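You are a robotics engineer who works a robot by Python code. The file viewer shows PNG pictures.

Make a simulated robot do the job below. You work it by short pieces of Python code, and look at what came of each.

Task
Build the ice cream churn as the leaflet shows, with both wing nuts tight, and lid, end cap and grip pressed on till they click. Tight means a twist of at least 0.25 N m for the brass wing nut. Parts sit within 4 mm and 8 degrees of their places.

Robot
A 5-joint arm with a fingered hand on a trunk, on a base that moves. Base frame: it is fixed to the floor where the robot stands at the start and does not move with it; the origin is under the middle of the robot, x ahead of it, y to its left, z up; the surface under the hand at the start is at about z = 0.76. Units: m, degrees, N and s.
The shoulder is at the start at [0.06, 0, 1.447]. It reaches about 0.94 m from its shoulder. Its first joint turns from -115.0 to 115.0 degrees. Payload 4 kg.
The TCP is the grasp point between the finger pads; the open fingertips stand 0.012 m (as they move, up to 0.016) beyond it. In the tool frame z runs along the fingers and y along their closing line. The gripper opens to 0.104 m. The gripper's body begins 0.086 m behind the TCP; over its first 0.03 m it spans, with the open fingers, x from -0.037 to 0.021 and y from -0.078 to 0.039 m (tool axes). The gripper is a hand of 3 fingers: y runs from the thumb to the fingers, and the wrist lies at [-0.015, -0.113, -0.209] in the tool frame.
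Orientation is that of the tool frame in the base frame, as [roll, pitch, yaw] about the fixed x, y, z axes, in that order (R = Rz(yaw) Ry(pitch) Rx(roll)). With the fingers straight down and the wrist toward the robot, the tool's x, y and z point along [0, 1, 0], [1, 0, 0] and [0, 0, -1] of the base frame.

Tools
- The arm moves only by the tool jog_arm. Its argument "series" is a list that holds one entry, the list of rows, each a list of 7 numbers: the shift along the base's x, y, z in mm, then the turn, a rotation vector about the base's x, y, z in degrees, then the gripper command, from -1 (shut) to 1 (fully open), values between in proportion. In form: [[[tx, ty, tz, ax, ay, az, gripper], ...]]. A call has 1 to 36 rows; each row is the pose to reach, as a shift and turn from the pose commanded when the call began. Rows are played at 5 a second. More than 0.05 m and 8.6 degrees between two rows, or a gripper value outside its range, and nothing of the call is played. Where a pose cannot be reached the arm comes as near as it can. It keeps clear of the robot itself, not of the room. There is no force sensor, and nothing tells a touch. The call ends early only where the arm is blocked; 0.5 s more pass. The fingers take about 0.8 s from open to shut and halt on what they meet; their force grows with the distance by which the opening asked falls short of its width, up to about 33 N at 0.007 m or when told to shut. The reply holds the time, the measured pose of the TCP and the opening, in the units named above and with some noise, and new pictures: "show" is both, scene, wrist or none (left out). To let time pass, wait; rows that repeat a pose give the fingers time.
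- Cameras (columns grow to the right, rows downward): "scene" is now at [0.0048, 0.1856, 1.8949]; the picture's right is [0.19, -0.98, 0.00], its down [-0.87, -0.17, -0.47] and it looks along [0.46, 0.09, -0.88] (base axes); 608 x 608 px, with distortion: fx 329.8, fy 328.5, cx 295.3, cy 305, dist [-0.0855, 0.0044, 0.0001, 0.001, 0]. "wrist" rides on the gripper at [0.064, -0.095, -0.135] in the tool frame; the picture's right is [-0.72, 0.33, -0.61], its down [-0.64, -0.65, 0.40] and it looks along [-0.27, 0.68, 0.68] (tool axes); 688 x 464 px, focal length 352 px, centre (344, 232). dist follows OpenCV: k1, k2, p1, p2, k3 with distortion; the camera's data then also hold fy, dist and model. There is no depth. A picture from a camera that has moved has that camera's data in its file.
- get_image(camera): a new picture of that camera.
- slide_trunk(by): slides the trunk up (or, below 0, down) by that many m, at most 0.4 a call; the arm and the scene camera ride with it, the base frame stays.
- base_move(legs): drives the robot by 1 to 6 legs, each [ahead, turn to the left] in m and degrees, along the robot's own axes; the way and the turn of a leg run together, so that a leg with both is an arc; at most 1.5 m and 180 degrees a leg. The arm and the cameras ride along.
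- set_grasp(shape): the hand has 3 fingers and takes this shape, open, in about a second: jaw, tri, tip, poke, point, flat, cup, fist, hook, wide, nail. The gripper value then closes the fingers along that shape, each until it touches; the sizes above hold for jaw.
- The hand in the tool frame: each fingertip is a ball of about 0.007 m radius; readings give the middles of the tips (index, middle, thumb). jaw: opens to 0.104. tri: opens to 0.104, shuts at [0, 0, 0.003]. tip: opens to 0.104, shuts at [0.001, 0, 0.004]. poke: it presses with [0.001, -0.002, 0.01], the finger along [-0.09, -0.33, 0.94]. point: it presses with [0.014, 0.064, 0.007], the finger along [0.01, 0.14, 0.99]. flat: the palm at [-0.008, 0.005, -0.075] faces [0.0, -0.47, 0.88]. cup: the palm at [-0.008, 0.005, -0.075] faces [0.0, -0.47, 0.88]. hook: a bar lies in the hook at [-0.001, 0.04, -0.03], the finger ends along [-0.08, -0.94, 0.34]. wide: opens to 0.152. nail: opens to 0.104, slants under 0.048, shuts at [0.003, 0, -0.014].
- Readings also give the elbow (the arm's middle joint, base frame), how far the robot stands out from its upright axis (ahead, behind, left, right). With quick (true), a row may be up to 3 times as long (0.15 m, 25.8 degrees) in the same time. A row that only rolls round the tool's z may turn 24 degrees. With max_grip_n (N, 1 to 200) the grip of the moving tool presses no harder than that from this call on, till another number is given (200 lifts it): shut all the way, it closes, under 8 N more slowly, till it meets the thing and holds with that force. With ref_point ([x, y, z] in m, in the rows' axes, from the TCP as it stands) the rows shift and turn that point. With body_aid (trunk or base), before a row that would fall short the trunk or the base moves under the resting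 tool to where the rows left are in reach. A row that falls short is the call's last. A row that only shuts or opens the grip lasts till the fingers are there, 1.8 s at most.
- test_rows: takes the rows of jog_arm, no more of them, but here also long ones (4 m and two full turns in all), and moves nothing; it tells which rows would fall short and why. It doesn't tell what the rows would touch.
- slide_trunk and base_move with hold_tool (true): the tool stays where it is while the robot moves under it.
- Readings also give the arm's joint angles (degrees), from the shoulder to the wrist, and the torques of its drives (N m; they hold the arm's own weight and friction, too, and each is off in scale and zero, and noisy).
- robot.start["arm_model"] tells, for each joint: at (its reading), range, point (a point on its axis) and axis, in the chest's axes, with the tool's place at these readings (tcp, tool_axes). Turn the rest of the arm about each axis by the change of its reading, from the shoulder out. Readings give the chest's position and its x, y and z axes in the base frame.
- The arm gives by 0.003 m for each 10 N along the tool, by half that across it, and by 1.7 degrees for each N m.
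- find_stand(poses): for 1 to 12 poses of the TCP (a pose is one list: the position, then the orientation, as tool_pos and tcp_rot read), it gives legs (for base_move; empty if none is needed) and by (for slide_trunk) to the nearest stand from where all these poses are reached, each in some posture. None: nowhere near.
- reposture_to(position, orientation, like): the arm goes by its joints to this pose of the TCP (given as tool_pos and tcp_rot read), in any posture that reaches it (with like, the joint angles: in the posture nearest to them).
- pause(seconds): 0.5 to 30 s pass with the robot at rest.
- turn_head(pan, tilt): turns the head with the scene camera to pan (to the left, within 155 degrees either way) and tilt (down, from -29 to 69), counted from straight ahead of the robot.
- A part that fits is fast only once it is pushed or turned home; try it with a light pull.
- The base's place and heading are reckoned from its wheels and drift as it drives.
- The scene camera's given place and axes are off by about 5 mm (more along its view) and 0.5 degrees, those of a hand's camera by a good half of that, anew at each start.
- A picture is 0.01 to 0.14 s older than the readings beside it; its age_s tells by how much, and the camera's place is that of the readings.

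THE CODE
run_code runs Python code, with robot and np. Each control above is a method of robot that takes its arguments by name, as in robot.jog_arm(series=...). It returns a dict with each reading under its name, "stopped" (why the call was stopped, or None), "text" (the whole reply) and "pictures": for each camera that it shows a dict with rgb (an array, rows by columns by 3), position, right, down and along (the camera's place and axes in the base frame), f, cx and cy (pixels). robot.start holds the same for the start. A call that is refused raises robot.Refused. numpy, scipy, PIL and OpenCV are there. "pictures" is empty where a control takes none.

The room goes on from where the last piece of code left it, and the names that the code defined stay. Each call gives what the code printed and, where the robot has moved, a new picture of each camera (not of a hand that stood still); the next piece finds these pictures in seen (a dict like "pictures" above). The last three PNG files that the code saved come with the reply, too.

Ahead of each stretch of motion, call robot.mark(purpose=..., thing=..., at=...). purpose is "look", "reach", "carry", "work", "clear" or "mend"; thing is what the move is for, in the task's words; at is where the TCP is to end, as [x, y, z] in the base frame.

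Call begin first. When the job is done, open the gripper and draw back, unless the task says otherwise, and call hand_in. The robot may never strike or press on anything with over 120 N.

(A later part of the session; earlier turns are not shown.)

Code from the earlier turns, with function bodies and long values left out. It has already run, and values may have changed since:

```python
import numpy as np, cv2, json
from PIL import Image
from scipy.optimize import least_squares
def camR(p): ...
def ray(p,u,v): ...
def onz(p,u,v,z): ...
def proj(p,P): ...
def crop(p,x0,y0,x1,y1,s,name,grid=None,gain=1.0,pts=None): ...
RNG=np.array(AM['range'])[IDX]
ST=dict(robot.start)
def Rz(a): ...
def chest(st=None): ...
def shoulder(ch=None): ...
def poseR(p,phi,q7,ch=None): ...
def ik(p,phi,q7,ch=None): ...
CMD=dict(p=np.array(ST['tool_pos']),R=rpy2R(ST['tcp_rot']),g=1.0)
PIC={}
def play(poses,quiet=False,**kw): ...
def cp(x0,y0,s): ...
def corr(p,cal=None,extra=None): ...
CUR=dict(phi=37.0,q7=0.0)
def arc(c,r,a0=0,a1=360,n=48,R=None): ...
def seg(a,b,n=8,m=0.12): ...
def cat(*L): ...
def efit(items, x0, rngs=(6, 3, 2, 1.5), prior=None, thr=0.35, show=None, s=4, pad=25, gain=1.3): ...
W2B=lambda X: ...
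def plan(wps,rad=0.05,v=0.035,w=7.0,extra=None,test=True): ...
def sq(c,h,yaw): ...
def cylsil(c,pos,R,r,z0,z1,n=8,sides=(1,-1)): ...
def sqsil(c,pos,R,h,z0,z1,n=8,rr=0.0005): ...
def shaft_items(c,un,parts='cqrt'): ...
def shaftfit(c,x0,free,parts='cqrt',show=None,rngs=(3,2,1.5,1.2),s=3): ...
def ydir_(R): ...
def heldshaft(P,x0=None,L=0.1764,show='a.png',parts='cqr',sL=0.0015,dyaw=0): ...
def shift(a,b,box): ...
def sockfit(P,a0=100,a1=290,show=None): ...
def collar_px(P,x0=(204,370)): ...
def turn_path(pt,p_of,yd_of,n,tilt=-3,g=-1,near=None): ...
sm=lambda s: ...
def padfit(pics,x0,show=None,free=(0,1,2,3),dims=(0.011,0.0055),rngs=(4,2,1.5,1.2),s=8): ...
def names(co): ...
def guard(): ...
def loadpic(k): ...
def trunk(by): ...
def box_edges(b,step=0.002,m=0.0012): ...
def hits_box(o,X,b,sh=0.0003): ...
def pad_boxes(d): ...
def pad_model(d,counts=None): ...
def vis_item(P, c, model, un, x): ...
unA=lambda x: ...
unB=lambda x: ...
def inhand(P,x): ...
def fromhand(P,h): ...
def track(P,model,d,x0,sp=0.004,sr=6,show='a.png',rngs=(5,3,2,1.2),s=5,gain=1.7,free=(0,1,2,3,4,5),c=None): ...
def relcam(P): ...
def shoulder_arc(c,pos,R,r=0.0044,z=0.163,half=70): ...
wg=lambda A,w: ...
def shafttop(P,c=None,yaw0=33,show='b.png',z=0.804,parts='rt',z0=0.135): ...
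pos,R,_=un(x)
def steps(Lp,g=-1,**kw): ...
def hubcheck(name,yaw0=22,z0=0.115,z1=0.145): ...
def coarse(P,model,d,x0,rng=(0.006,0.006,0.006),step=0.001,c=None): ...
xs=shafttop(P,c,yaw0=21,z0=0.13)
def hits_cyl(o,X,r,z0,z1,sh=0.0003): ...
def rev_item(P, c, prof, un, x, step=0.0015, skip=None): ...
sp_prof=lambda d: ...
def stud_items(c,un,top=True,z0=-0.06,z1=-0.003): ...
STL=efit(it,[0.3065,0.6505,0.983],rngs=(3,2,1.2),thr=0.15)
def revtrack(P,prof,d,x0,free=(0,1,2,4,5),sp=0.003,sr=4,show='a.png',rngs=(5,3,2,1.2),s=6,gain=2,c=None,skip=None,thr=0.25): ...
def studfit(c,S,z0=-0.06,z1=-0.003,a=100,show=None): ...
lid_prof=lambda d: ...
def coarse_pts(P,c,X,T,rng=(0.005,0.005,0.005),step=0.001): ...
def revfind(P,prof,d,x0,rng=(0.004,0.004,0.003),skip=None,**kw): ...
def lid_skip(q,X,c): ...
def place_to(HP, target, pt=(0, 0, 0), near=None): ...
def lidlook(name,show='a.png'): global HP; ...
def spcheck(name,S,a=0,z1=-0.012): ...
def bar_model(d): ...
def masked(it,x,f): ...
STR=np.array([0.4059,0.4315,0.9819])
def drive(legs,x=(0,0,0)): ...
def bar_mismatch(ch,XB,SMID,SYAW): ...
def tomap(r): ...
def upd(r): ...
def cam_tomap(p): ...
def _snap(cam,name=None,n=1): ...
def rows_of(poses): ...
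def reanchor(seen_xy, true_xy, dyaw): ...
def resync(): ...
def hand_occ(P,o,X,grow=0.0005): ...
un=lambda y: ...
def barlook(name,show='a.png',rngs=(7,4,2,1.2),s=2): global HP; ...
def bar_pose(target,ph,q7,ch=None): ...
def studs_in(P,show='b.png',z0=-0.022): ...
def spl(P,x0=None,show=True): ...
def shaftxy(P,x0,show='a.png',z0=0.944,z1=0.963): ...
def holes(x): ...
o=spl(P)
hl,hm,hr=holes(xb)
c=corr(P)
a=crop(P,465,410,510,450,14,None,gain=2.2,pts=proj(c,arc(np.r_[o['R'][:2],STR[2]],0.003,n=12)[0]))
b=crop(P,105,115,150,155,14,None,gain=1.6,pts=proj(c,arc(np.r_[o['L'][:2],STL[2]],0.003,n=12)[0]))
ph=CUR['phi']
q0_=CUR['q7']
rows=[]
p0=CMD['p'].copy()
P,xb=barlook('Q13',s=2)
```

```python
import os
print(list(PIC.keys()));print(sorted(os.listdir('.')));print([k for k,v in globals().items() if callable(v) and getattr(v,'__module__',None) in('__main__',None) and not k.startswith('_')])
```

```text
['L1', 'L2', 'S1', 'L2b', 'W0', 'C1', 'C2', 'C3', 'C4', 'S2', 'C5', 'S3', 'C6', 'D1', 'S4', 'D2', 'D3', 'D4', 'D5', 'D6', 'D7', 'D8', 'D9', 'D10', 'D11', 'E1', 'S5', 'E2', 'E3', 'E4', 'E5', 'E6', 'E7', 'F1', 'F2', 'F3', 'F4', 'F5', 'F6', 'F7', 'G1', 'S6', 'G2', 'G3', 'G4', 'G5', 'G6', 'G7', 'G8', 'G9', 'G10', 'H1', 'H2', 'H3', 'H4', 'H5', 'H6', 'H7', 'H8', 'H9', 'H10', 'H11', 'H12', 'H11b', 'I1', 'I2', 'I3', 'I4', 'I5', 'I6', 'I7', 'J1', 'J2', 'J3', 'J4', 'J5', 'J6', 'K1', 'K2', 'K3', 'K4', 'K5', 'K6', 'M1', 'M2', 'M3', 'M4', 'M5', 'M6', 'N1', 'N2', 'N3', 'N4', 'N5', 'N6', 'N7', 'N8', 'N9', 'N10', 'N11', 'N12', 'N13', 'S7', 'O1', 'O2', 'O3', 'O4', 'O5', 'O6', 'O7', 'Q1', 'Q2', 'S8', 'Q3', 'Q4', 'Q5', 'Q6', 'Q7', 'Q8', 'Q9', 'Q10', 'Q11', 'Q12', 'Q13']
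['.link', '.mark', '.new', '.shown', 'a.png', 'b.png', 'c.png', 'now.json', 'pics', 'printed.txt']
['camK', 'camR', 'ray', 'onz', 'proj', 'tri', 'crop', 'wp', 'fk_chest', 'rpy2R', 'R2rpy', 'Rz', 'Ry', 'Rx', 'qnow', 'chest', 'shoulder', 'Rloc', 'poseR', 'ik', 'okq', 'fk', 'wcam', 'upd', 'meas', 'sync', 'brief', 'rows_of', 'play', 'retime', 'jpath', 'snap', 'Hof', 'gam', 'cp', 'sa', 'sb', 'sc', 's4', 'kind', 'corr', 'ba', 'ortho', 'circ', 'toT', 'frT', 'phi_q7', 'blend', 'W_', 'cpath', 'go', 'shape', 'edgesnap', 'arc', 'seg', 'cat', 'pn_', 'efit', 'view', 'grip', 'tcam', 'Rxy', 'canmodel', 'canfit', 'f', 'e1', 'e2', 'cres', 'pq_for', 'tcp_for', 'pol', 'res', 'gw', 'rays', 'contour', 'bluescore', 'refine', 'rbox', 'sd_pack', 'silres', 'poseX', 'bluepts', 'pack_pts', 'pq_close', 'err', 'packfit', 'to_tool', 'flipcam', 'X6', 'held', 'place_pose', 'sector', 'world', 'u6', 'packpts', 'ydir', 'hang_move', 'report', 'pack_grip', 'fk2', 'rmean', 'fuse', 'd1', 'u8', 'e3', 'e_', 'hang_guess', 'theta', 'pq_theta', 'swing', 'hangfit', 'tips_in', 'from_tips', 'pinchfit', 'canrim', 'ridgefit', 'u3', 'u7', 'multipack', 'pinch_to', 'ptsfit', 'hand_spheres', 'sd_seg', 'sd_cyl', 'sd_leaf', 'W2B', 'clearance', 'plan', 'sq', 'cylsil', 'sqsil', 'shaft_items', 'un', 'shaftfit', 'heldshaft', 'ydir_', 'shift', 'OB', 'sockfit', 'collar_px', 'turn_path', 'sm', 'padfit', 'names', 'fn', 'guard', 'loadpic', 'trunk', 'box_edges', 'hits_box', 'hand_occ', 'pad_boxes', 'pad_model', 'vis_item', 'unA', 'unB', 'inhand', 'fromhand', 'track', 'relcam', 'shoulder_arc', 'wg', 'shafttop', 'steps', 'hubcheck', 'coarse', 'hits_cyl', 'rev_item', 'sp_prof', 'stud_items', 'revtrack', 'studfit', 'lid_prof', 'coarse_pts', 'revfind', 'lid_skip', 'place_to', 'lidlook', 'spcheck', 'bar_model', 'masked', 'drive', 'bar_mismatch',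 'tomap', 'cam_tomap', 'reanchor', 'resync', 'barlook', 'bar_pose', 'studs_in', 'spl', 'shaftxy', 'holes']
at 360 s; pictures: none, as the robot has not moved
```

```python
Image.fromarray(PIC['L2b']['rgb']).save('a.png')
print(PIC['L2b']['rgb'].shape,PIC['L1']['rgb'].shape)
for k in PIC:
    p=PIC[k];c=corr(p);uv=proj(c,[[0.309,0.160,0.762],[0.4575,0.1935,1.025]]);Q=(np.array([0.38,0.17,0.89])-c['position'])@camR(c).T
    if Q[2]>0 and (uv>-50).all() and (uv<700).all(): print(k,p['rgb'].shape,np.round(uv).tolist(),np.round(Q,2))
```

```text
(464, 688, 3) (464, 688, 3)
L1 (464, 688, 3) [[59.0, 345.0], [277.0, 67.0]] [-0.15  0.    0.27]
S1 (608, 608, 3) [[316.0, 380.0], [319.0, 307.0]] [0.08 0.14 1.06]
W0 (464, 688, 3) [[217.0, 367.0], [476.0, 208.0]] [-0.01  0.07  0.34]
S2 (608, 608, 3) [[316.0, 380.0], [319.0, 307.0]] [0.08 0.14 1.06]
S3 (608, 608, 3) [[316.0, 380.0], [319.0, 307.0]] [0.08 0.14 1.06]
S4 (608, 608, 3) [[316.0, 380.0], [319.0, 307.0]] [0.08 0.14 1.06]
S5 (608, 608, 3) [[316.0, 380.0], [319.0, 307.0]] [0.08 0.14 1.06]
S6 (608, 608, 3) [[316.0, 380.0], [319.0, 307.0]] [0.08 0.14 1.06]
S7 (608, 608, 3) [[317.0, 376.0], [320.0, 299.0]] [0.08 0.12 1.02]
S8 (608, 608, 3) [[468.0, 553.0], [585.0, 592.0]] [0.55 0.67 0.73]
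at 360 s; pictures: a.png
```

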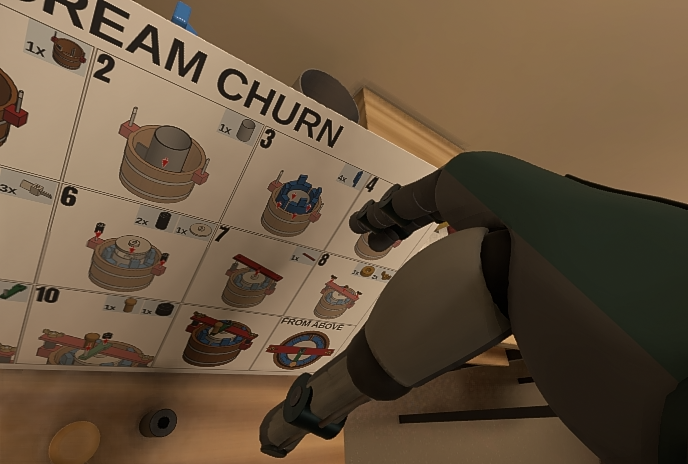

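```python
def rect(p,src,W,H,name=None,gain=1.6):
    M=cv2.getPerspectiveTransform(np.float32(src),np.float32([[0,0],[W,0],[W,H],[0,H]]));im=cv2.warpPerspective(p['rgb'],M,(W,H),flags=cv2.INTER_CUBIC);im=(255*(im/255.)**(1/gain)).astype(np.uint8)
    if name: Image.fromarray(im).save(name)
    return im
crop(PIC['L2b'],0,270,360,380,4,'a.png',gain=1.7)
crop(PIC['L2b'],270,240,400,380,8,'b.png',gain=1.7)
crop(PIC['L1'],0,0,688,464,2,'c.png',gain=1.5);
```

```text
at 360 s; pictures: a.png, b.png, c.png
```

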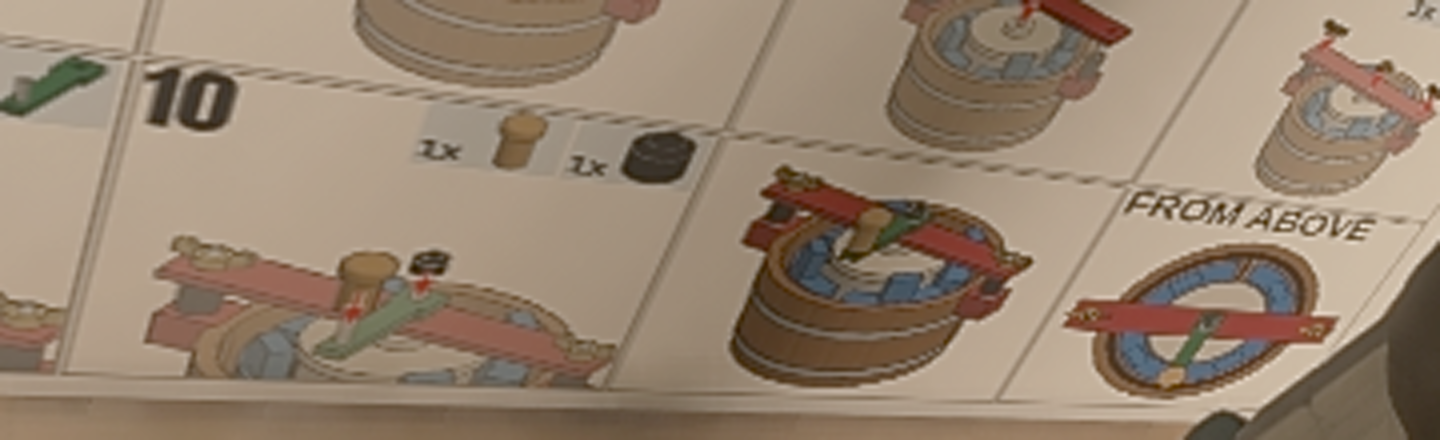

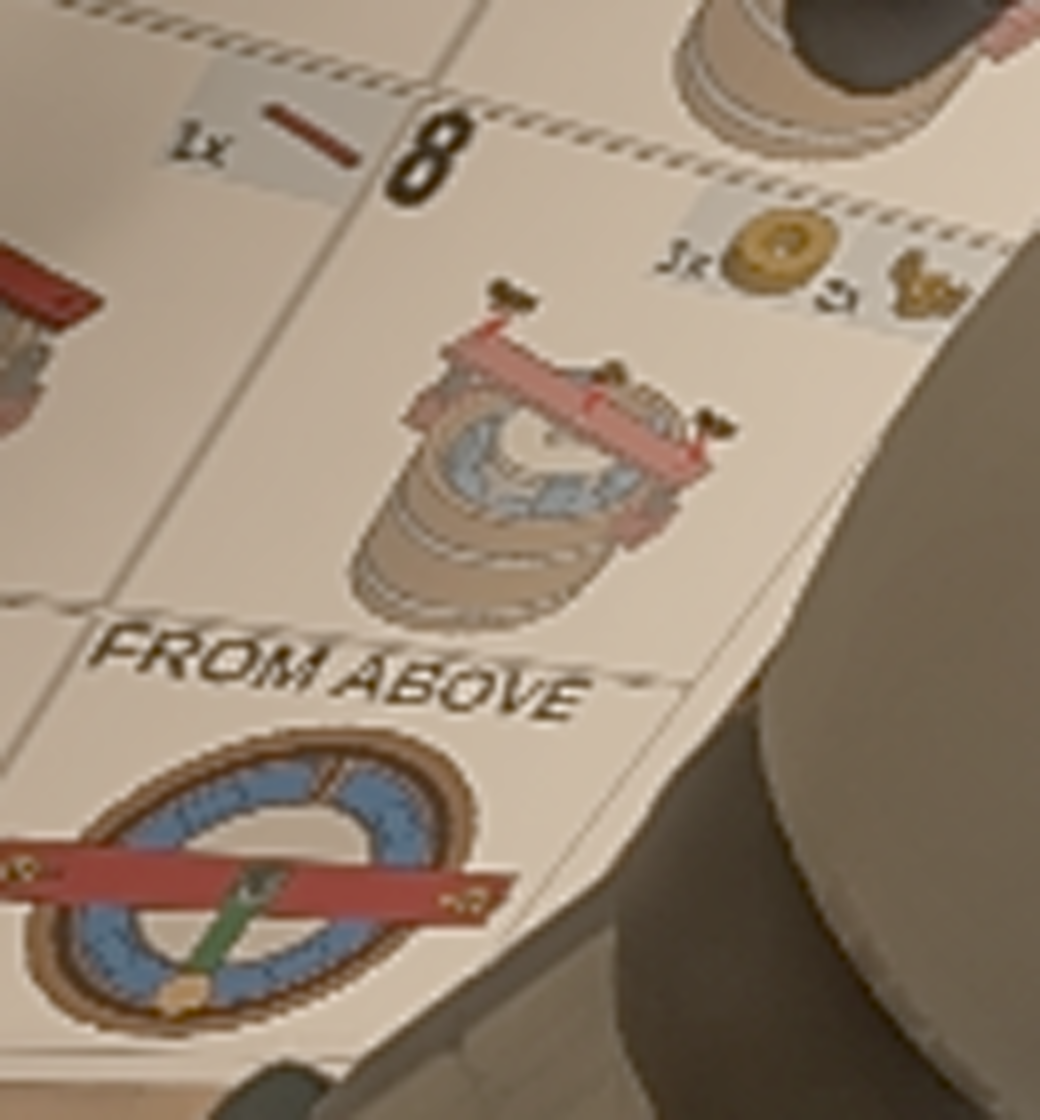

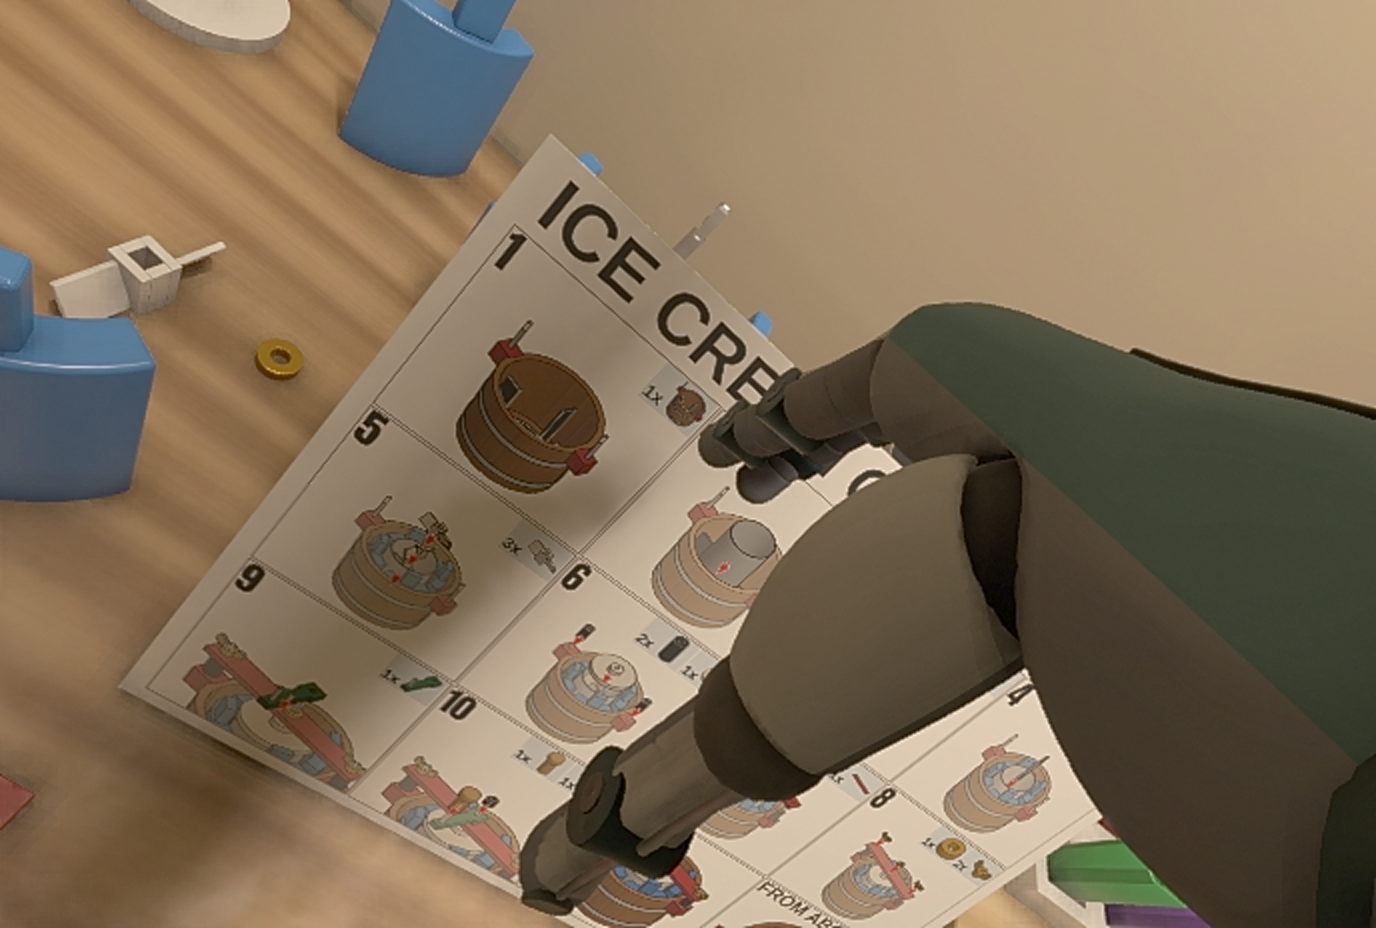

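```python
def views_of(X,half=0.025,maxd=0.45,name='a.png',keys=None,sz=220,gain=1.6,ncol=6):
    ims=[];ks=[]
    for k in keys or PIC:
        p=PIC[k];c=corr(p);Q=(np.array(X)-c['position'])@camR(c).T
        if Q[2]<0.05 or np.linalg.norm(Q)>maxd: continue
        u,v=proj(c,X)[0];h,w=p['rgb'].shape[:2]
        if not(8<u<w-8 and 8<v<h-8): continue
        if not keys and 'tp' in p and hand_occ(p,c['position'],np.array([X]))[0]: continue
        r=half*c['f']/Q[2];M=np.array([[sz/(2*r),0,-(u-r)*sz/(2*r)],[0,sz/(2*r),-(v-r)*sz/(2*r)]]);im=cv2.warpAffine(p['rgb'],M,(sz,sz),flags=cv2.INTER_CUBIC)
        im=np.ascontiguousarray((255*(im/255.)**(1/gain)).astype(np.uint8));cv2.putText(im,'%s %.2f'%(k,np.linalg.norm(Q)),(3,14),0,0.5,(255,255,0),1);ims.append(im);ks.append(k)
    while len(ims)%ncol: ims.append(np.zeros((sz,sz,3),np.uint8))
    Image.fromarray(np.vstack([np.hstack(ims[i:i+ncol]) for i in range(0,len(ims),ncol)])).save(name);print(ks)
views_of([0.474,0.259,0.763],maxd=0.42);views_of([0.195,0.485,0.768],name='b.png',half=0.035,maxd=0.42);views_of([0.645,0.71,0.768],name='c.png',half=0.035,maxd=0.46)
```

```text
['G2', 'J1', 'J2', 'Q1', 'Q2', 'Q3']
['Q1', 'Q2']
['N1', 'N2', 'N3', 'N4']
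at 360 s; pictures: a.png, b.png, c.png
```

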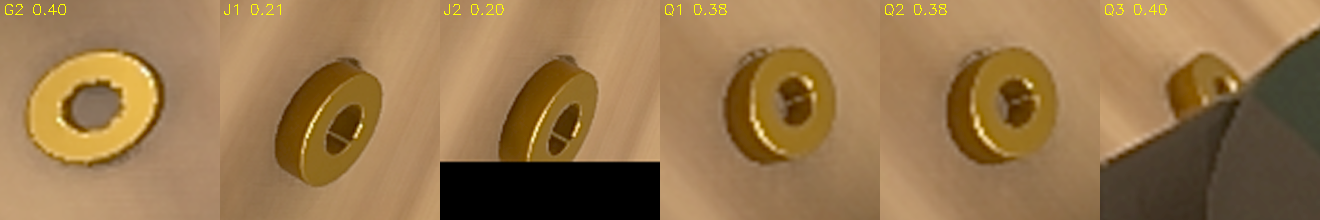

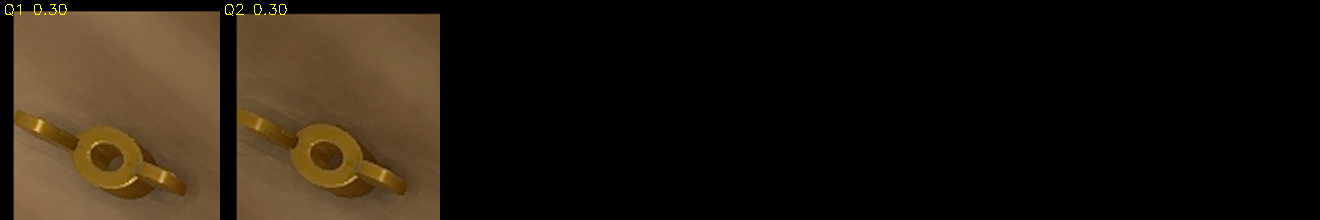

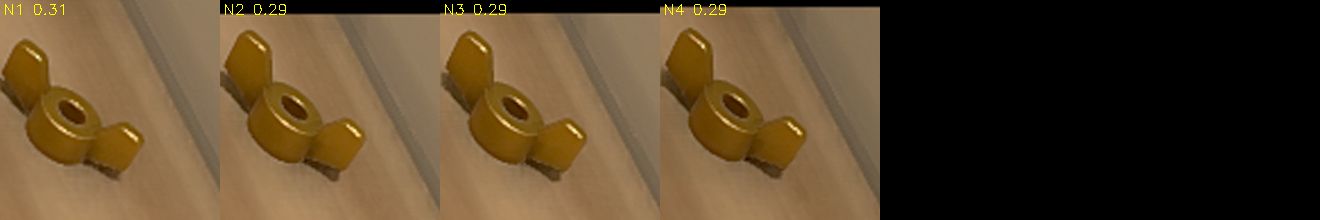

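```python
def multirev(keys,prof,un,x0,rngs=(5,3,2,1.2),prior=None,show='a.png',skip=None,s=8,thr=0.25):
    x=np.array(x0,float)
    for k in range(2):
        its=[rev_item(PIC[n],corr(PIC[n]),prof,un,x,skip=skip) for n in keys]
        x=efit(its,x,rngs=rngs if k==0 else (1.5,1.2),prior=prior,show=show if k else None,s=s,pad=8,gain=1.5,thr=thr)
    return x
unw=lambda x:(np.array([x[0],x[1],0.760+x[3]]),np.eye(3),[x[2],x[3],x[4]])
xw=multirev(['L1','G2','J1','Q1'],sp_prof,unw,[0.475,0.259,0.0135,0.0075,0.0058],rngs=(4,3,2,1.2))
crop(PIC['N2'],*(np.round(proj(corr(PIC['N2']),[0.645,0.71,0.768])[0]).astype(int)-[55,35]).clip(0),*(np.round(proj(corr(PIC['N2']),[0.645,0.71,0.768])[0]).astype(int)+[40,45]),10,'b.png',grid=10,gain=1.7)
crop(PIC['Q1'],0,*(np.round(proj(corr(PIC['Q1']),[0.195,0.485,0.768])[0]).astype(int)[1:]-20),90,*(np.round(proj(corr(PIC['Q1']),[0.195,0.485,0.768])[0]).astype(int)[1:]+50),10,'c.png',grid=10,gain=1.7);
```

```text
fit [0.4756 0.2574 0.0119 0.0076 0.0052] sd [0.0001 0.     0.     0.0001 0.0001] med px 0.45 n 466
fit [0.4756 0.2574 0.0119 0.0076 0.0052] sd [0.0001 0.     0.     0.0001 0.0001] med px 0.46 n 416
at 360 s; pictures: a.png, b.png, c.png
```

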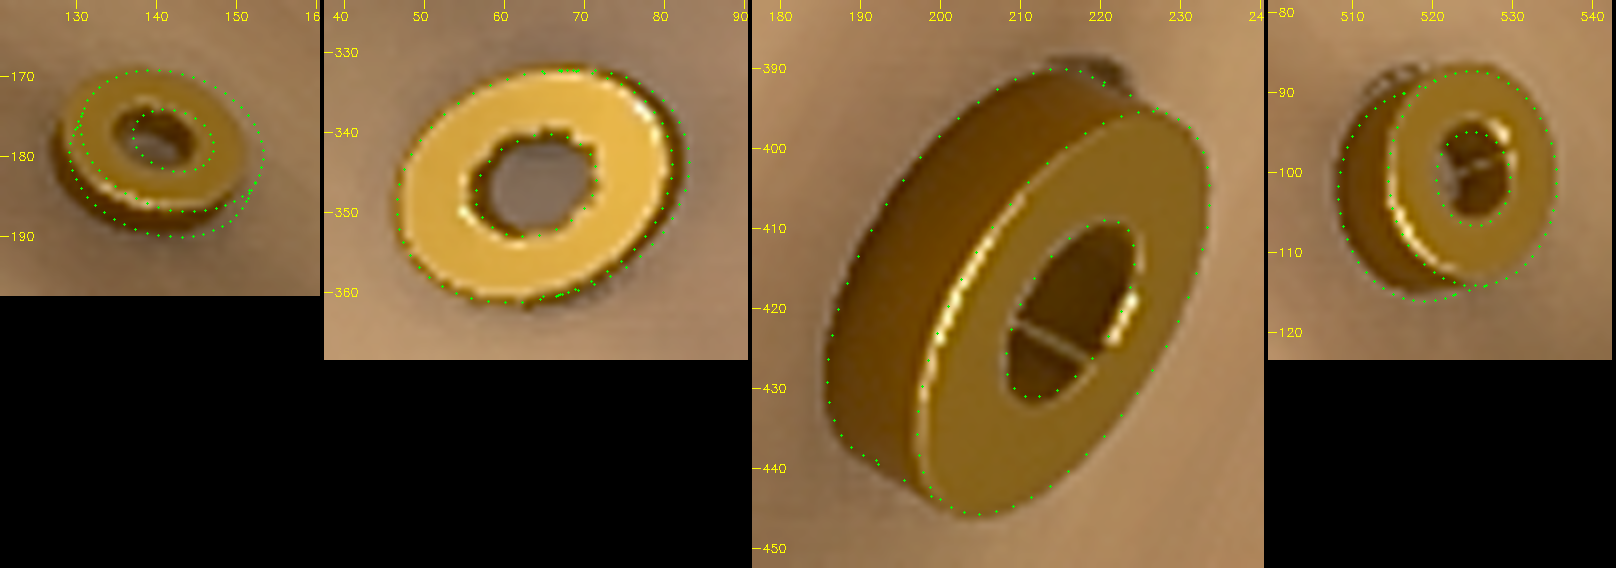

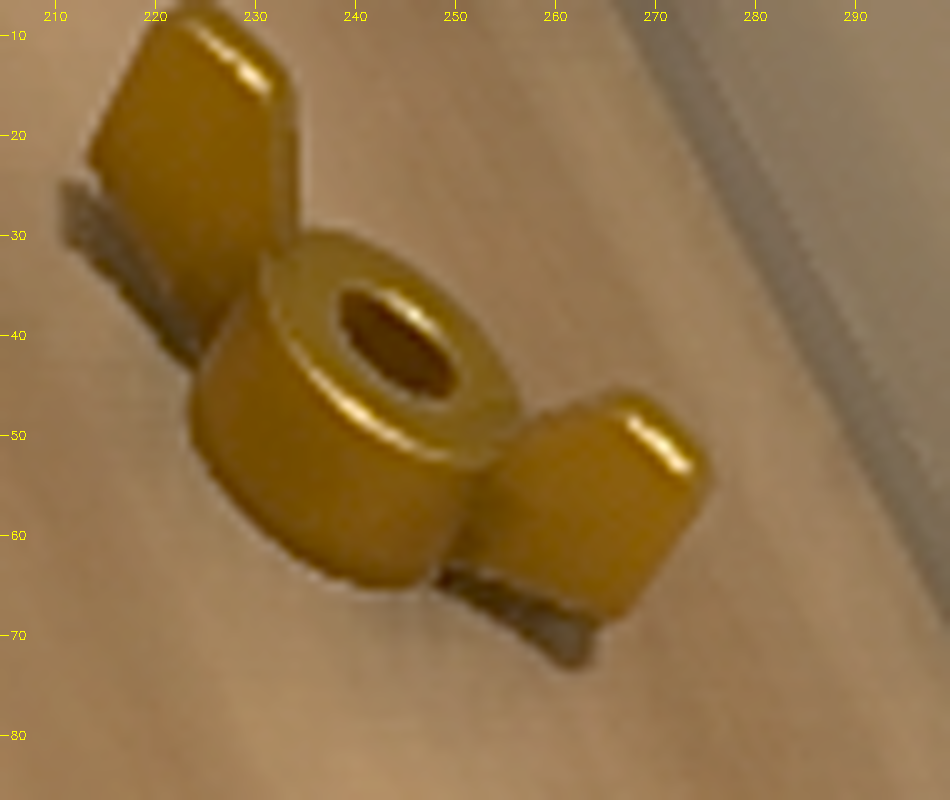

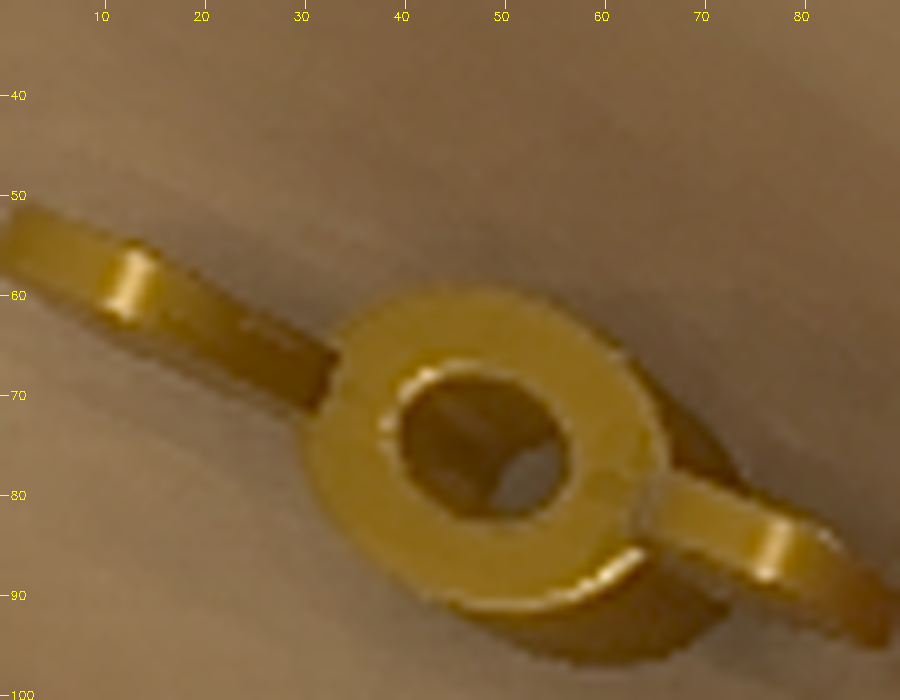

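```python
WASH=xw[:2].copy();WD=[0.012,0.0076,0.0053]
pN=corr(PIC['N2']);u0,v0=(np.round(proj(pN,[0.645,0.71,0.768])[0]).astype(int)-[55,35]).clip(0);m=cp(u0,v0,10)
pQ=corr(PIC['Q1']);vq=np.round(proj(pQ,[0.195,0.485,0.768])[0]).astype(int)[1]-20;mq=cp(0,vq,10)
a=onz(pN,*m(398,345),0.772);b=onz(pQ,*mq(483,445),0.772);print(a,b)
xn1=multirev(['N1','N2','N4'],sp_prof,unw,[a[0],a[1],0.010,0.012,0.0045],rngs=(3,2,1.2),show='a.png')
xn2=multirev(['Q1','Q2'],sp_prof,unw,[b[0],b[1],0.010,0.012,0.0045],rngs=(3,2,1.2),show='b.png')
```

```text
[0.6275 0.6989 0.772 ] [0.185 0.473 0.772]
fit [0.6278 0.6997 0.0095 0.0117 0.0041] sd [0.0001 0.0001 0.     0.0001 0.0001] med px 0.32 n 288
fit [0.6278 0.6997 0.0095 0.0117 0.0041] sd [0.0001 0.0001 0.     0.0001 0.0001] med px 0.32 n 263
fit [0.1851 0.4728 0.0094 0.0122 0.0043] sd [0.     0.0001 0.     0.0002 0.0001] med px 0.25 n 189
fit [0.1852 0.4727 0.0094 0.0122 0.0043] sd [0.0001 0.0001 0.     0.0002 0.0001] med px 0.25 n 182
at 360 s; pictures: a.png, b.png
```

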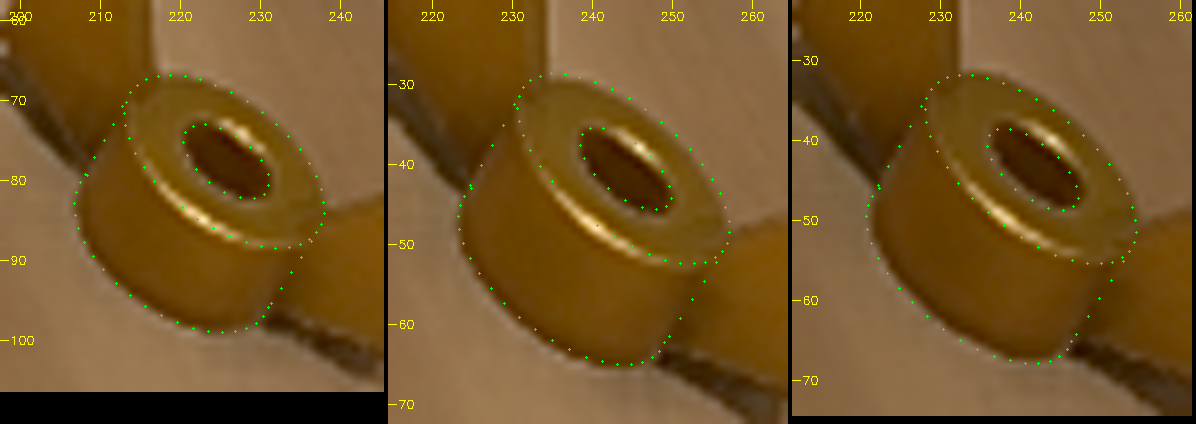

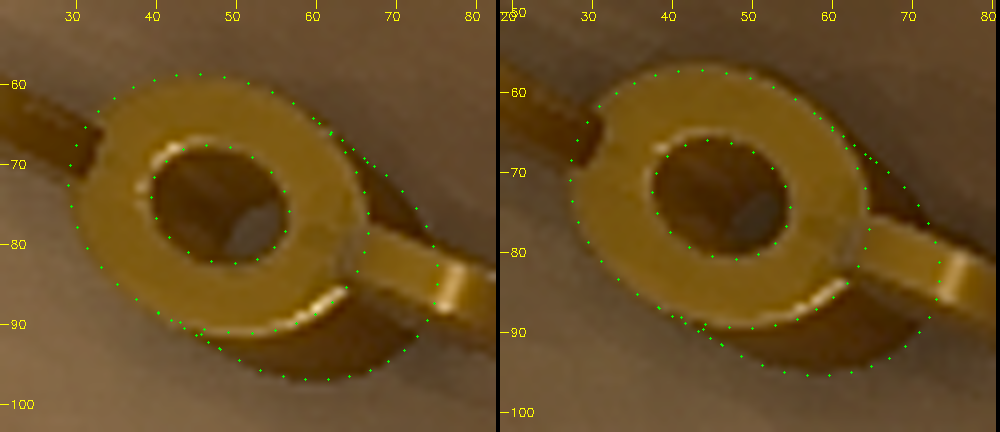

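```python
NF=xn1[:2].copy();NN=xn2[:2].copy()
# wing model: plate of thickness t, outline (r,z) from the body's foot
def wing_outline(d): return np.array([[d[0]-0.001,d[5]],[d[3],d[6]],[d[3],d[4]],[d[7],d[4]],[d[0]-0.001,d[1]]])
def nutpt(x,r,z,s): return np.r_[x[:2],0.760]+Rz(x[2])@[r,s,z]
def res_(y):
    yaw,rw,z1,r3,z2=y;x=[*NF,yaw];o=Rz(yaw).T@(pN['position']-np.r_[NF,0.76]);s=np.sign(o[1])*0.0018
    P_=[nutpt(x,rw,z1,s),nutpt(x,-rw,z1,s),nutpt(x,r3,z2,0),nutpt(x,-r3,z2,0),nutpt(x,rw,z2,0)]
    return (proj(pN,P_)-[m(615,625),m(88,160),m(622,395),m(285,72),m(715,468)]).ravel()
y=least_squares(res_,[-60,0.026,0.004,0.017,0.02]);print(y.x,np.round(y.fun,1))
a=onz(pQ,*mq(130,283),0.760+y.x[4]);b=onz(pQ,*mq(778,550),0.760+y.x[4]);print(a,b,(a+b)/2,np.linalg.norm(a-b)/2,np.degrees(np.arctan2(*(a-b)[[1,0]])))
print(np.linalg.norm(onz(pQ,*mq(140,250),0.780)-onz(pQ,*mq(120,318),0.780)))
```

```text
[-39.9954   0.0207   0.0075   0.0134   0.0206] [-0.4 -0.1  0.2 -0.   0.6 -0.4 -0.1  0.3  0.2  0.5]
[0.178  0.4847 0.7806] [0.1944 0.4561 0.7806] [0.1862 0.4704 0.7806] 0.016477130686936396 119.83946972698716
0.004054305009478802
at 360 s; pictures: none, as the robot has not moved
```

```python
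def res_(y):
    yaw,rw,z1,r3,z2,yaw2,ro=y;x=[*NF,yaw];o=Rz(yaw).T@(pN['position']-np.r_[NF,0.76]);s=np.sign(o[1])*0.0018
    P_=[nutpt(x,rw,z1,s),nutpt(x,-rw,z1,s),nutpt(x,r3,z2,0),nutpt(x,-r3,z2,0),nutpt(x,ro,z2-0.001,0)]
    r1=(proj(pN,P_)-[m(615,625),m(88,160),m(622,395),m(285,72),m(712,468)]).ravel()
    x=[*NN,yaw2];r2=(proj(pQ,[nutpt(x,r3,z2,0),nutpt(x,-r3,z2,0),nutpt(x,-ro,z2-0.001,0)])-[mq(130,283),mq(778,550),mq(835,575)]).ravel()
    return np.r_[r1,r2[:4]]
y=least_squares(res_,[-40,0.026,0.004,0.017,0.02,120,0.025]);print(y.x,np.round(y.fun,1))
for z in(0.778,0.780,0.782,0.784,0.786):
    a=onz(pQ,*mq(130,283),z);b=onz(pQ,*mq(778,550),z);print(z,(a+b)[:2]/2-NN,np.linalg.norm(a-b)/2,np.degrees(np.arctan2(*(a-b)[[1,0]])))
print(pN['position'],pQ['position'])
views_of([*NN,0.77],half=0.04,maxd=0.7,name='a.png');views_of([*NF,0.77],half=0.04,maxd=0.62,name='b.png')
```

```text
[-38.0768   0.0208   0.0075   0.0152   0.0193 119.7723   0.02  ] [ 0.2 -0.4 -0.4  0.3  2.1  2.9 -3.7 -0.  -1.7  1.9 -1.1 -0.6 -6.2 -2.6]
0.778 [ 0.0008 -0.001 ] 0.016647730812166698 119.8394697269871
0.78 [ 0.001 -0.002] 0.01651792434546374 119.8394697269871
0.782 [ 0.0013 -0.003 ] 0.016388117878760752 119.83946972698706
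0.784 [ 0.0015 -0.004 ] 0.01625831141205777 119.8394697269871
0.786 [ 0.0018 -0.005 ] 0.01612850494535479 119.8394697269871
[0.5037 0.4984 0.9149] [0.2189 0.345  1.0345]
['G2', 'Q1', 'Q2']
['E3', 'E4', 'E5', 'G3', 'G4', 'G5', 'G6', 'G7', 'G10', 'H11', 'H11b', 'I5', 'I6', 'I7', 'J3', 'J4', 'J5', 'K5', 'K6', 'N1', 'N2', 'N3', 'N4', 'O4', 'O5', 'O6', 'O7', 'Q7', 'Q8', 'Q9', 'Q10', 'Q11', 'Q12', 'Q13']
at 360 s; pictures: a.png, b.png
```

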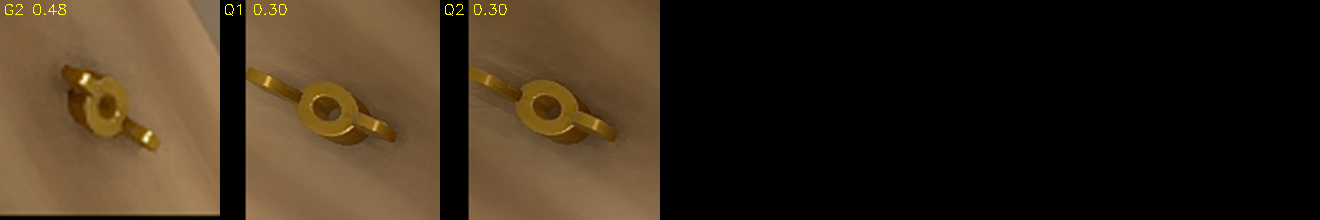

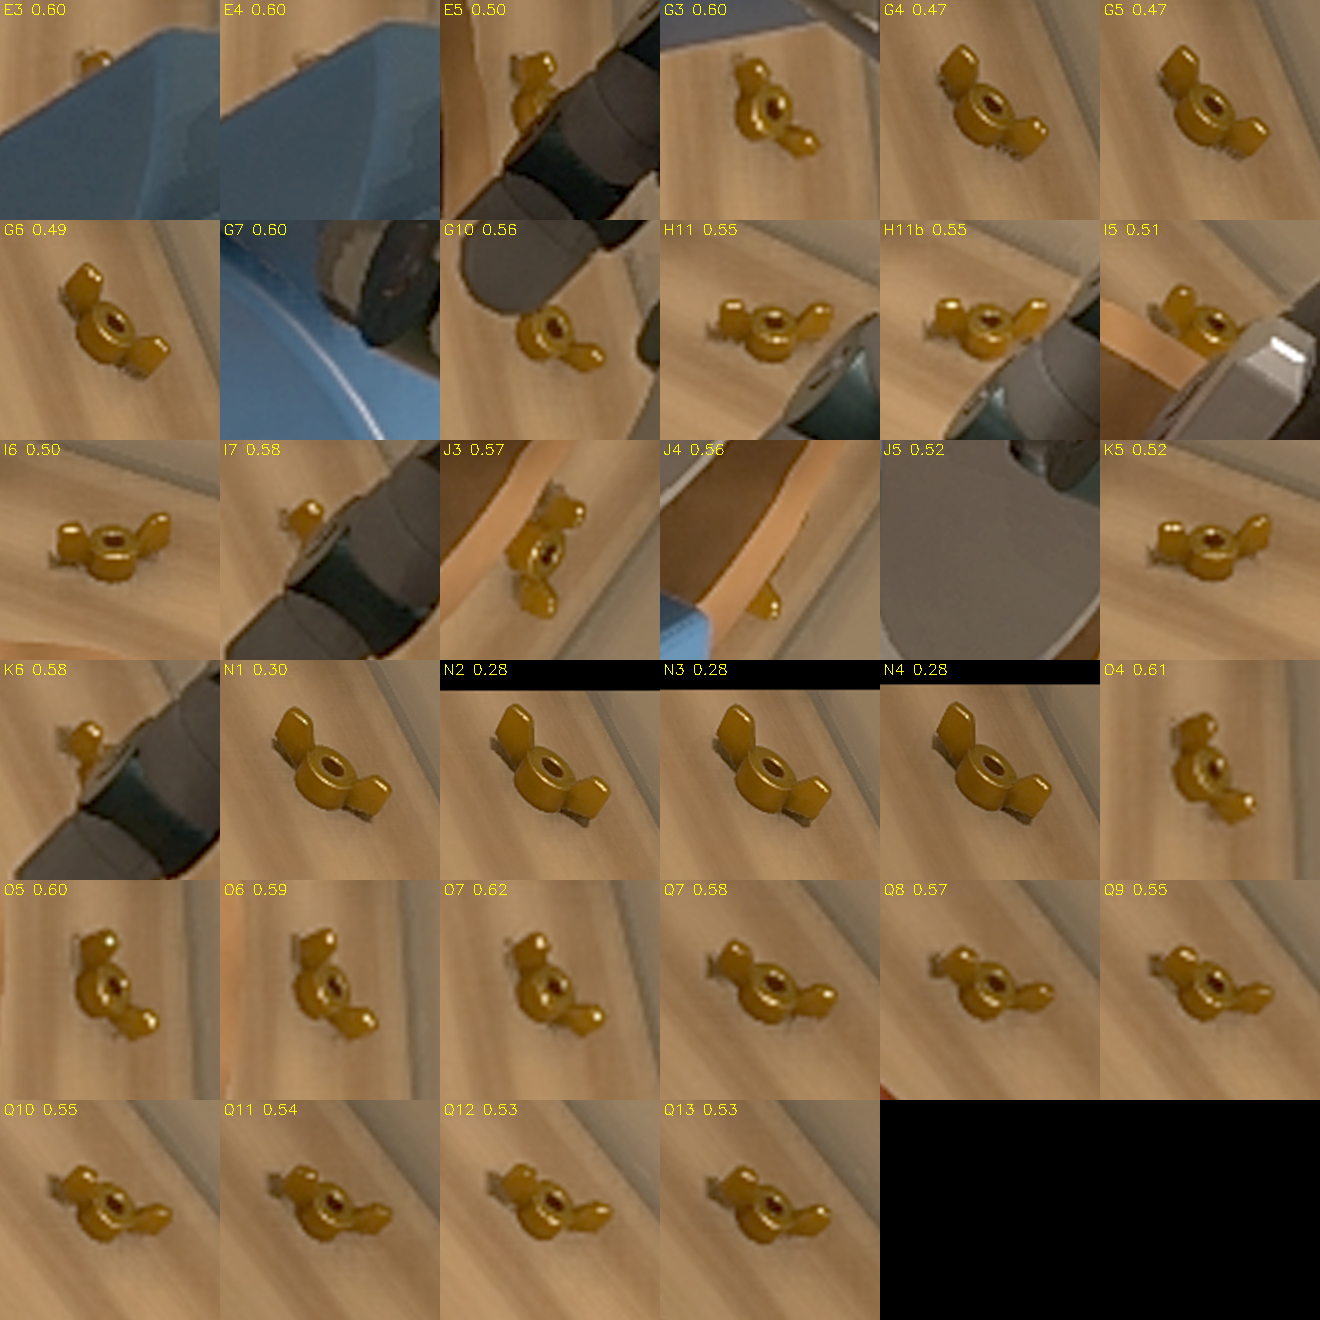

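```python
print(RNG); print({k:v for k,v in ST.items() if 'out' in k or 'robot' in k})
def stand(f,h=12.3,z=1.40):
    c,_=chest();return (np.r_[c[:2]+f*np.array([np.cos(np.radians(h)),np.sin(np.radians(h))]),z],h)
T_={'washer':[*WASH,0.771],'near':[*NN,0.772],'far':[*NF,0.772],'crank':[0.55,0.66,0.772],'grip':[0.2925,-0.0095,0.80],'cap':[0.15,0.655,0.775],'studL':[*STL[:2],0.99],'studR':[*STR[:2],0.99],'shaft':[0.357,0.542,1.03]}
for f in(0.05,0.08,0.11):
  for z in(1.25,1.32,1.40):
    ch=stand(f,z=z);print('f',f,'z',z,'sh',shoulder(ch)[:2])
    print('  ',{k:(None if ik(v,40,0,ch) is None else np.round(ik(v,40,0,ch)[:4]).astype(int).tolist()) for k,v in T_.items()})
views_of([0.545,0.685,0.77],half=0.075,maxd=0.40,name='a.png',sz=440,ncol=3)
crop(PIC['Q13'],320,265,395,325,12,'b.png',gain=2.0);
```

```text
[[-112.  112.]
 [ -18.  155.]
 [   2.  147.]
 [-115.  115.]
 [-172.  172.]]
{'robot x, y, heading': [-0.0898, 0.266, 108.7], 'stands out': [0.286, 0.286, 0.326, 0.589], "joints allow a turn about the tool's z of": [0.0, 0.0]}
f 0.05 z 1.25 sh [0.0062 0.2872]
   {'washer': [18, 70, 114, -44], 'near': [-30, 81, 140, -82], 'far': [-20, 94, 39, 7], 'crank': [-21, 80, 73, -13], 'grip': [60, 65, 127, -52], 'cap': [-54, 70, 126, -56], 'studL': [-36, 31, 132, -23], 'studR': [-6, 28, 140, -28], 'shaft': [-22, 21, 140, -20]}
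f 0.05 z 1.32 sh [0.0062 0.2872]
   {'washer': [18, 82, 103, -45], 'near': [-30, 93, 128, -81], 'far': None, 'crank': [-21, 92, 61, -13], 'grip': [60, 78, 117, -54], 'cap': [-54, 82, 115, -57], 'studL': [-36, 44, 128, -32], 'studR': [-6, 42, 137, -39], 'shaft': [-22, 34, 138, -32]}
f 0.05 z 1.4 sh [0.0062 0.2872]
   {'washer': [18, 95, 89, -44], 'near': [-30, 104, 113, -77], 'far': None, 'crank': [-21, 110, 36, -6], 'grip': [60, 91, 103, -54], 'cap': [-54, 96, 101, -56], 'studL': [-36, 58, 121, -40], 'studR': [-6, 58, 129, -47], 'shaft': [-22, 50, 132, -42]}
f 0.08 z 1.25 sh [0.0355 0.2936]
   {'washer': [19, 70, 118, -48], 'near': [-34, 85, 142, -87], 'far': [-21, 88, 53, -1], 'crank': [-22, 77, 81, -18], 'grip': [64, 66, 129, -54], 'cap': [-58, 71, 128, -59], 'studL': [-39, 29, 136, -26], 'studR': [-6, 26, 146, -32], 'shaft': [-23, 18, 145, -23]}
f 0.08 z 1.32 sh [0.0355 0.2936]
   {'washer': [19, 82, 108, -50], 'near': [-34, 95, 130, -85], 'far': [-21, 103, 33, 4], 'crank': [-22, 89, 69, -18], 'grip': [64, 78, 119, -57], 'cap': [-58, 83, 117, -60], 'studL': [-39, 43, 132, -35], 'studR': [-6, 42, 142, -43], 'shaft': [-23, 33, 142, -36]}
f 0.08 z 1.4 sh [0.0355 0.2936]
   {'washer': [19, 96, 93, -49], 'near': [-34, 107, 114, -81], 'far': None, 'crank': [-22, 105, 49, -14], 'grip': [64, 92, 105, -57], 'cap': [-58, 96, 102, -59], 'studL': [-39, 58, 125, -43], 'studR': [-6, 58, 134, -52], 'shaft': [-23, 50, 136, -46]}
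f 0.11 z 1.25 sh [0.0648 0.3   ]
   {'washer': [20, 71, 123, -53], 'near': [-39, 88, 144, -92], 'far': [-22, 83, 64, -7], 'crank': [-23, 75, 88, -22], 'grip': [68, 66, 131, -57], 'cap': [-62, 72, 130, -61], 'studL': [-41, 28, 140, -28], 'studR': [-6, 24, 151, -35], 'shaft': [-25, 16, 149, -25]}
f 0.11 z 1.32 sh [0.0648 0.3   ]
   {'washer': [20, 83, 112, -55], 'near': [-39, 98, 131, -89], 'far': [-22, 96, 49, -5], 'crank': [-23, 86, 77, -23], 'grip': [68, 79, 120, -59], 'cap': [-62, 84, 119, -62], 'studL': [-41, 42, 136, -38], 'studR': [-6, 41, 146, -48], 'shaft': [-25, 32, 147, -39]}
f 0.11 z 1.4 sh [0.0648 0.3   ]
   {'washer': [20, 96, 97, -53], 'near': [-39, 109, 116, -85], 'far': None, 'crank': [-23, 101, 59, -20], 'grip': [68, 92, 107, -59], 'cap': [-62, 97, 104, -61], 'studL': [-41, 58, 129, -47], 'studR': [-6, 59, 138, -57], 'shaft': [-25, 50, 141, -51]}
['N1', 'N4']
at 360 s; pictures: a.png, b.png
```

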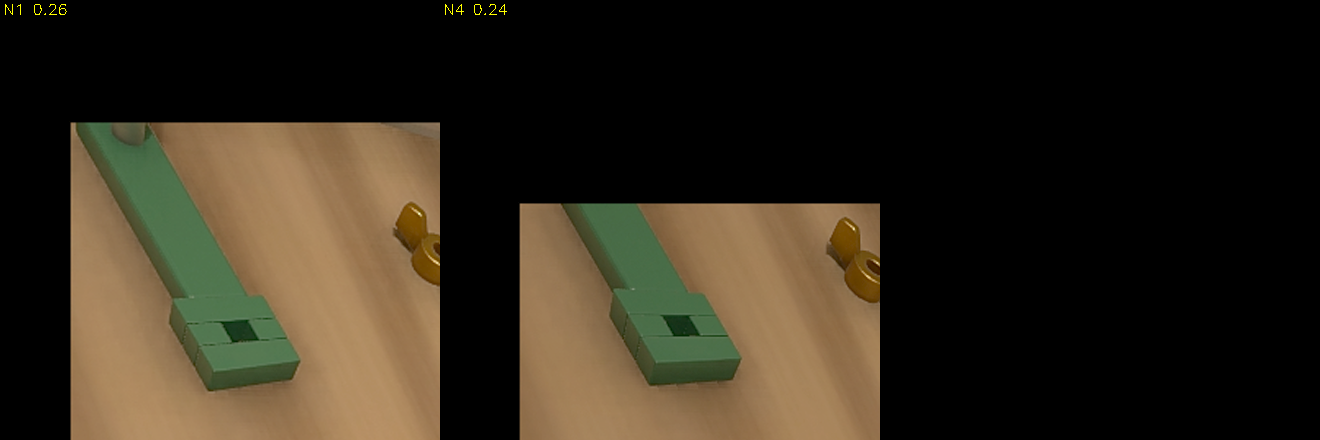

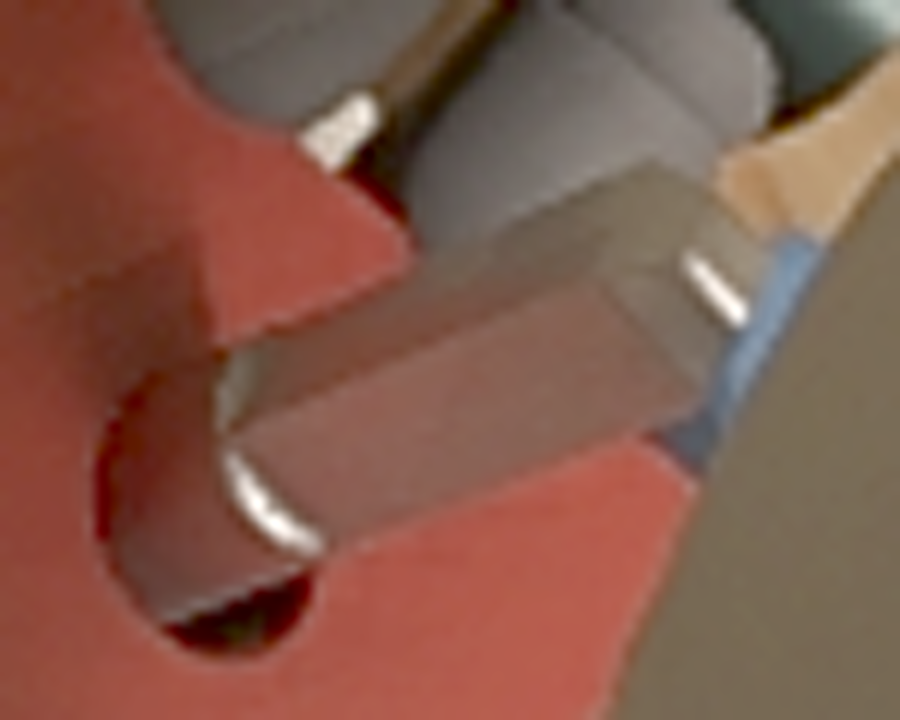

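```python
def sq_items(c,un,z0=0.971,z1=0.987,zt=0.9885,mid=True):
    # un(x)->(xy,yaw); silhouette, the corner that faces the camera and the edge of the taper
    def m(x):
        xy,yaw=un(x);pos=np.r_[xy,0];R=Rz(yaw);L=[sqsil(c,pos,R,0.0035,z0,z1,10)];o=R.T@(c['position']-pos)
        if mid and min(abs(o[0]),abs(o[1]))>0.25*np.hypot(*o[:2]):
            k=R@[0.00335*np.sign(o[0]),0.00335*np.sign(o[1]),0];L.append(seg(pos+k+[0,0,z0],pos+k+[0,0,z1],10,0))
        return cat(*L)
    return [(c,m)]
P=PIC['Q13'];c=corr(P)
xs=efit(sq_items(c,lambda x:(x[:2],x[2])),[0.357,0.541,20.5],rngs=(3,2,1.2),thr=0.1,prior=lambda x:(x-[0.357,0.541,20.5])/[0.001,0.001,10]*0.5,show='a.png',s=12,pad=12,gain=2)
m=cp(320,265,12)
def zon(c,uv,xy):
    o,r=ray(c,*uv);t=((np.array(xy)-o[:2])@r[:2])/(r[:2]@r[:2]);return o+t*r
R=Rz(xs[2]);o=R.T@(c['position']-np.r_[xs[:2],0]);k=xs[:2]+(R@[0.00335*np.sign(o[0]),0.00335*np.sign(o[1]),0])[:2]
print('corner bottom',zon(c,m(225,447),k),'corner top',zon(c,m(588,272),k))
cN=corr(PIC['N1']);uv=proj(cN,[0.555,0.65,0.77])[0];print(uv)
crop(PIC['N1'],0,0,190,160,6,'b.png',grid=10,gain=1.6)
crop(PIC['Q13'],225,135,300,195,12,'c.png',grid=10,gain=1.6);
```

```text
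Traceback (most recent call last):
  File "code216", line 10, in <module>
    xs=efit(sq_items(c,lambda x:(x[:2],x[2])),[0.357,0.541,20.5],rngs=(3,2,1.2),thr=0.1,prior=lambda x:(x-[0.357,0.541,20.5])/[0.001,0.001,10]*0.5,show='a.png',s=12,pad=12,gain=2)
  File "code14", line 32, in efit
    sol=least_squares(f,x,x_scale='jac',loss='cauchy',f_scale=0.5);x=sol.x
  File "code14", line 30, in f
    r=[(((proj(p,m(x)[0])-e)*n).sum(1))[ok] for p,m,e,n,ok in D]
          ~~~~~~~~~~~~~~~^~
ValueError: operands could not be broadcast together with shapes (20,2) (30,2)
at 360 s; pictures: none, as the robot has not moved
```

```python
def sqfit(P,x0,z0=0.972,z1=0.987,zt=0.9883,show='a.png',sp=0.001,rngs=(3,2,1.2),sy=10):
    c=corr(P);x0=np.array(x0,float);pos0=np.r_[x0[:2],0];o=Rz(x0[2]).T@(c['position']-pos0);sg=np.sign(o[:2]);mid=min(abs(o[0]),abs(o[1]))>0.2*np.hypot(*o[:2])
    def m(x):
        pos=np.r_[x[:2],0];R=Rz(x[2]);L=[sqsil(c,pos,R,0.0035,z0,z1,10)]
        if mid: k=R@[0.00335*sg[0],0.00335*sg[1],0];L.append(seg(pos+k+[0,0,z0],pos+k+[0,0,z1],10,0))
        return cat(*L)
    ok=~hand_occ(P,c['position'],m(x0)[0]) if P['st'].get('shape')!='jaw' else np.ones(len(m(x0)[0]),bool)
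    return efit([(c,lambda x:tuple(a[ok] for a in m(x)))],x0,rngs=rngs,thr=0.1,prior=lambda x:(x-x0)/[sp,sp,sy]*0.5,show=show,s=12,pad=12,gain=2)
xs=sqfit(P,[0.357,0.5412,20.5])
m=cp(320,265,12)
def zon(c,uv,xy):
    o,r=ray(c,*uv);t=((np.array(xy)-o[:2])@r[:2])/(r[:2]@r[:2]);return o+t*r
R=Rz(xs[2]);o=R.T@(c['position']-np.r_[xs[:2],0]);k=xs[:2]+(R@[0.00335*np.sign(o[0]),0.00335*np.sign(o[1]),0])[:2];print(o)
print('corner bottom',zon(c,m(225,447),k),'corner top',zon(c,m(588,272),k))
crop(PIC['N1'],0,0,190,160,6,'b.png',grid=10,gain=1.6)
crop(PIC['Q13'],225,135,300,195,12,'c.png',grid=10,gain=1.6);
```

```text
fit [ 0.357   0.5424 17.3482] sd [0.0008 0.0002 1.0456] med px 0.04 n 33
[-0.1053  0.0571  1.097 ]
corner bottom [0.3527 0.5443 0.9694] corner top [0.3528 0.5448 0.9912]
at 360 s; pictures: a.png, b.png, c.png
```

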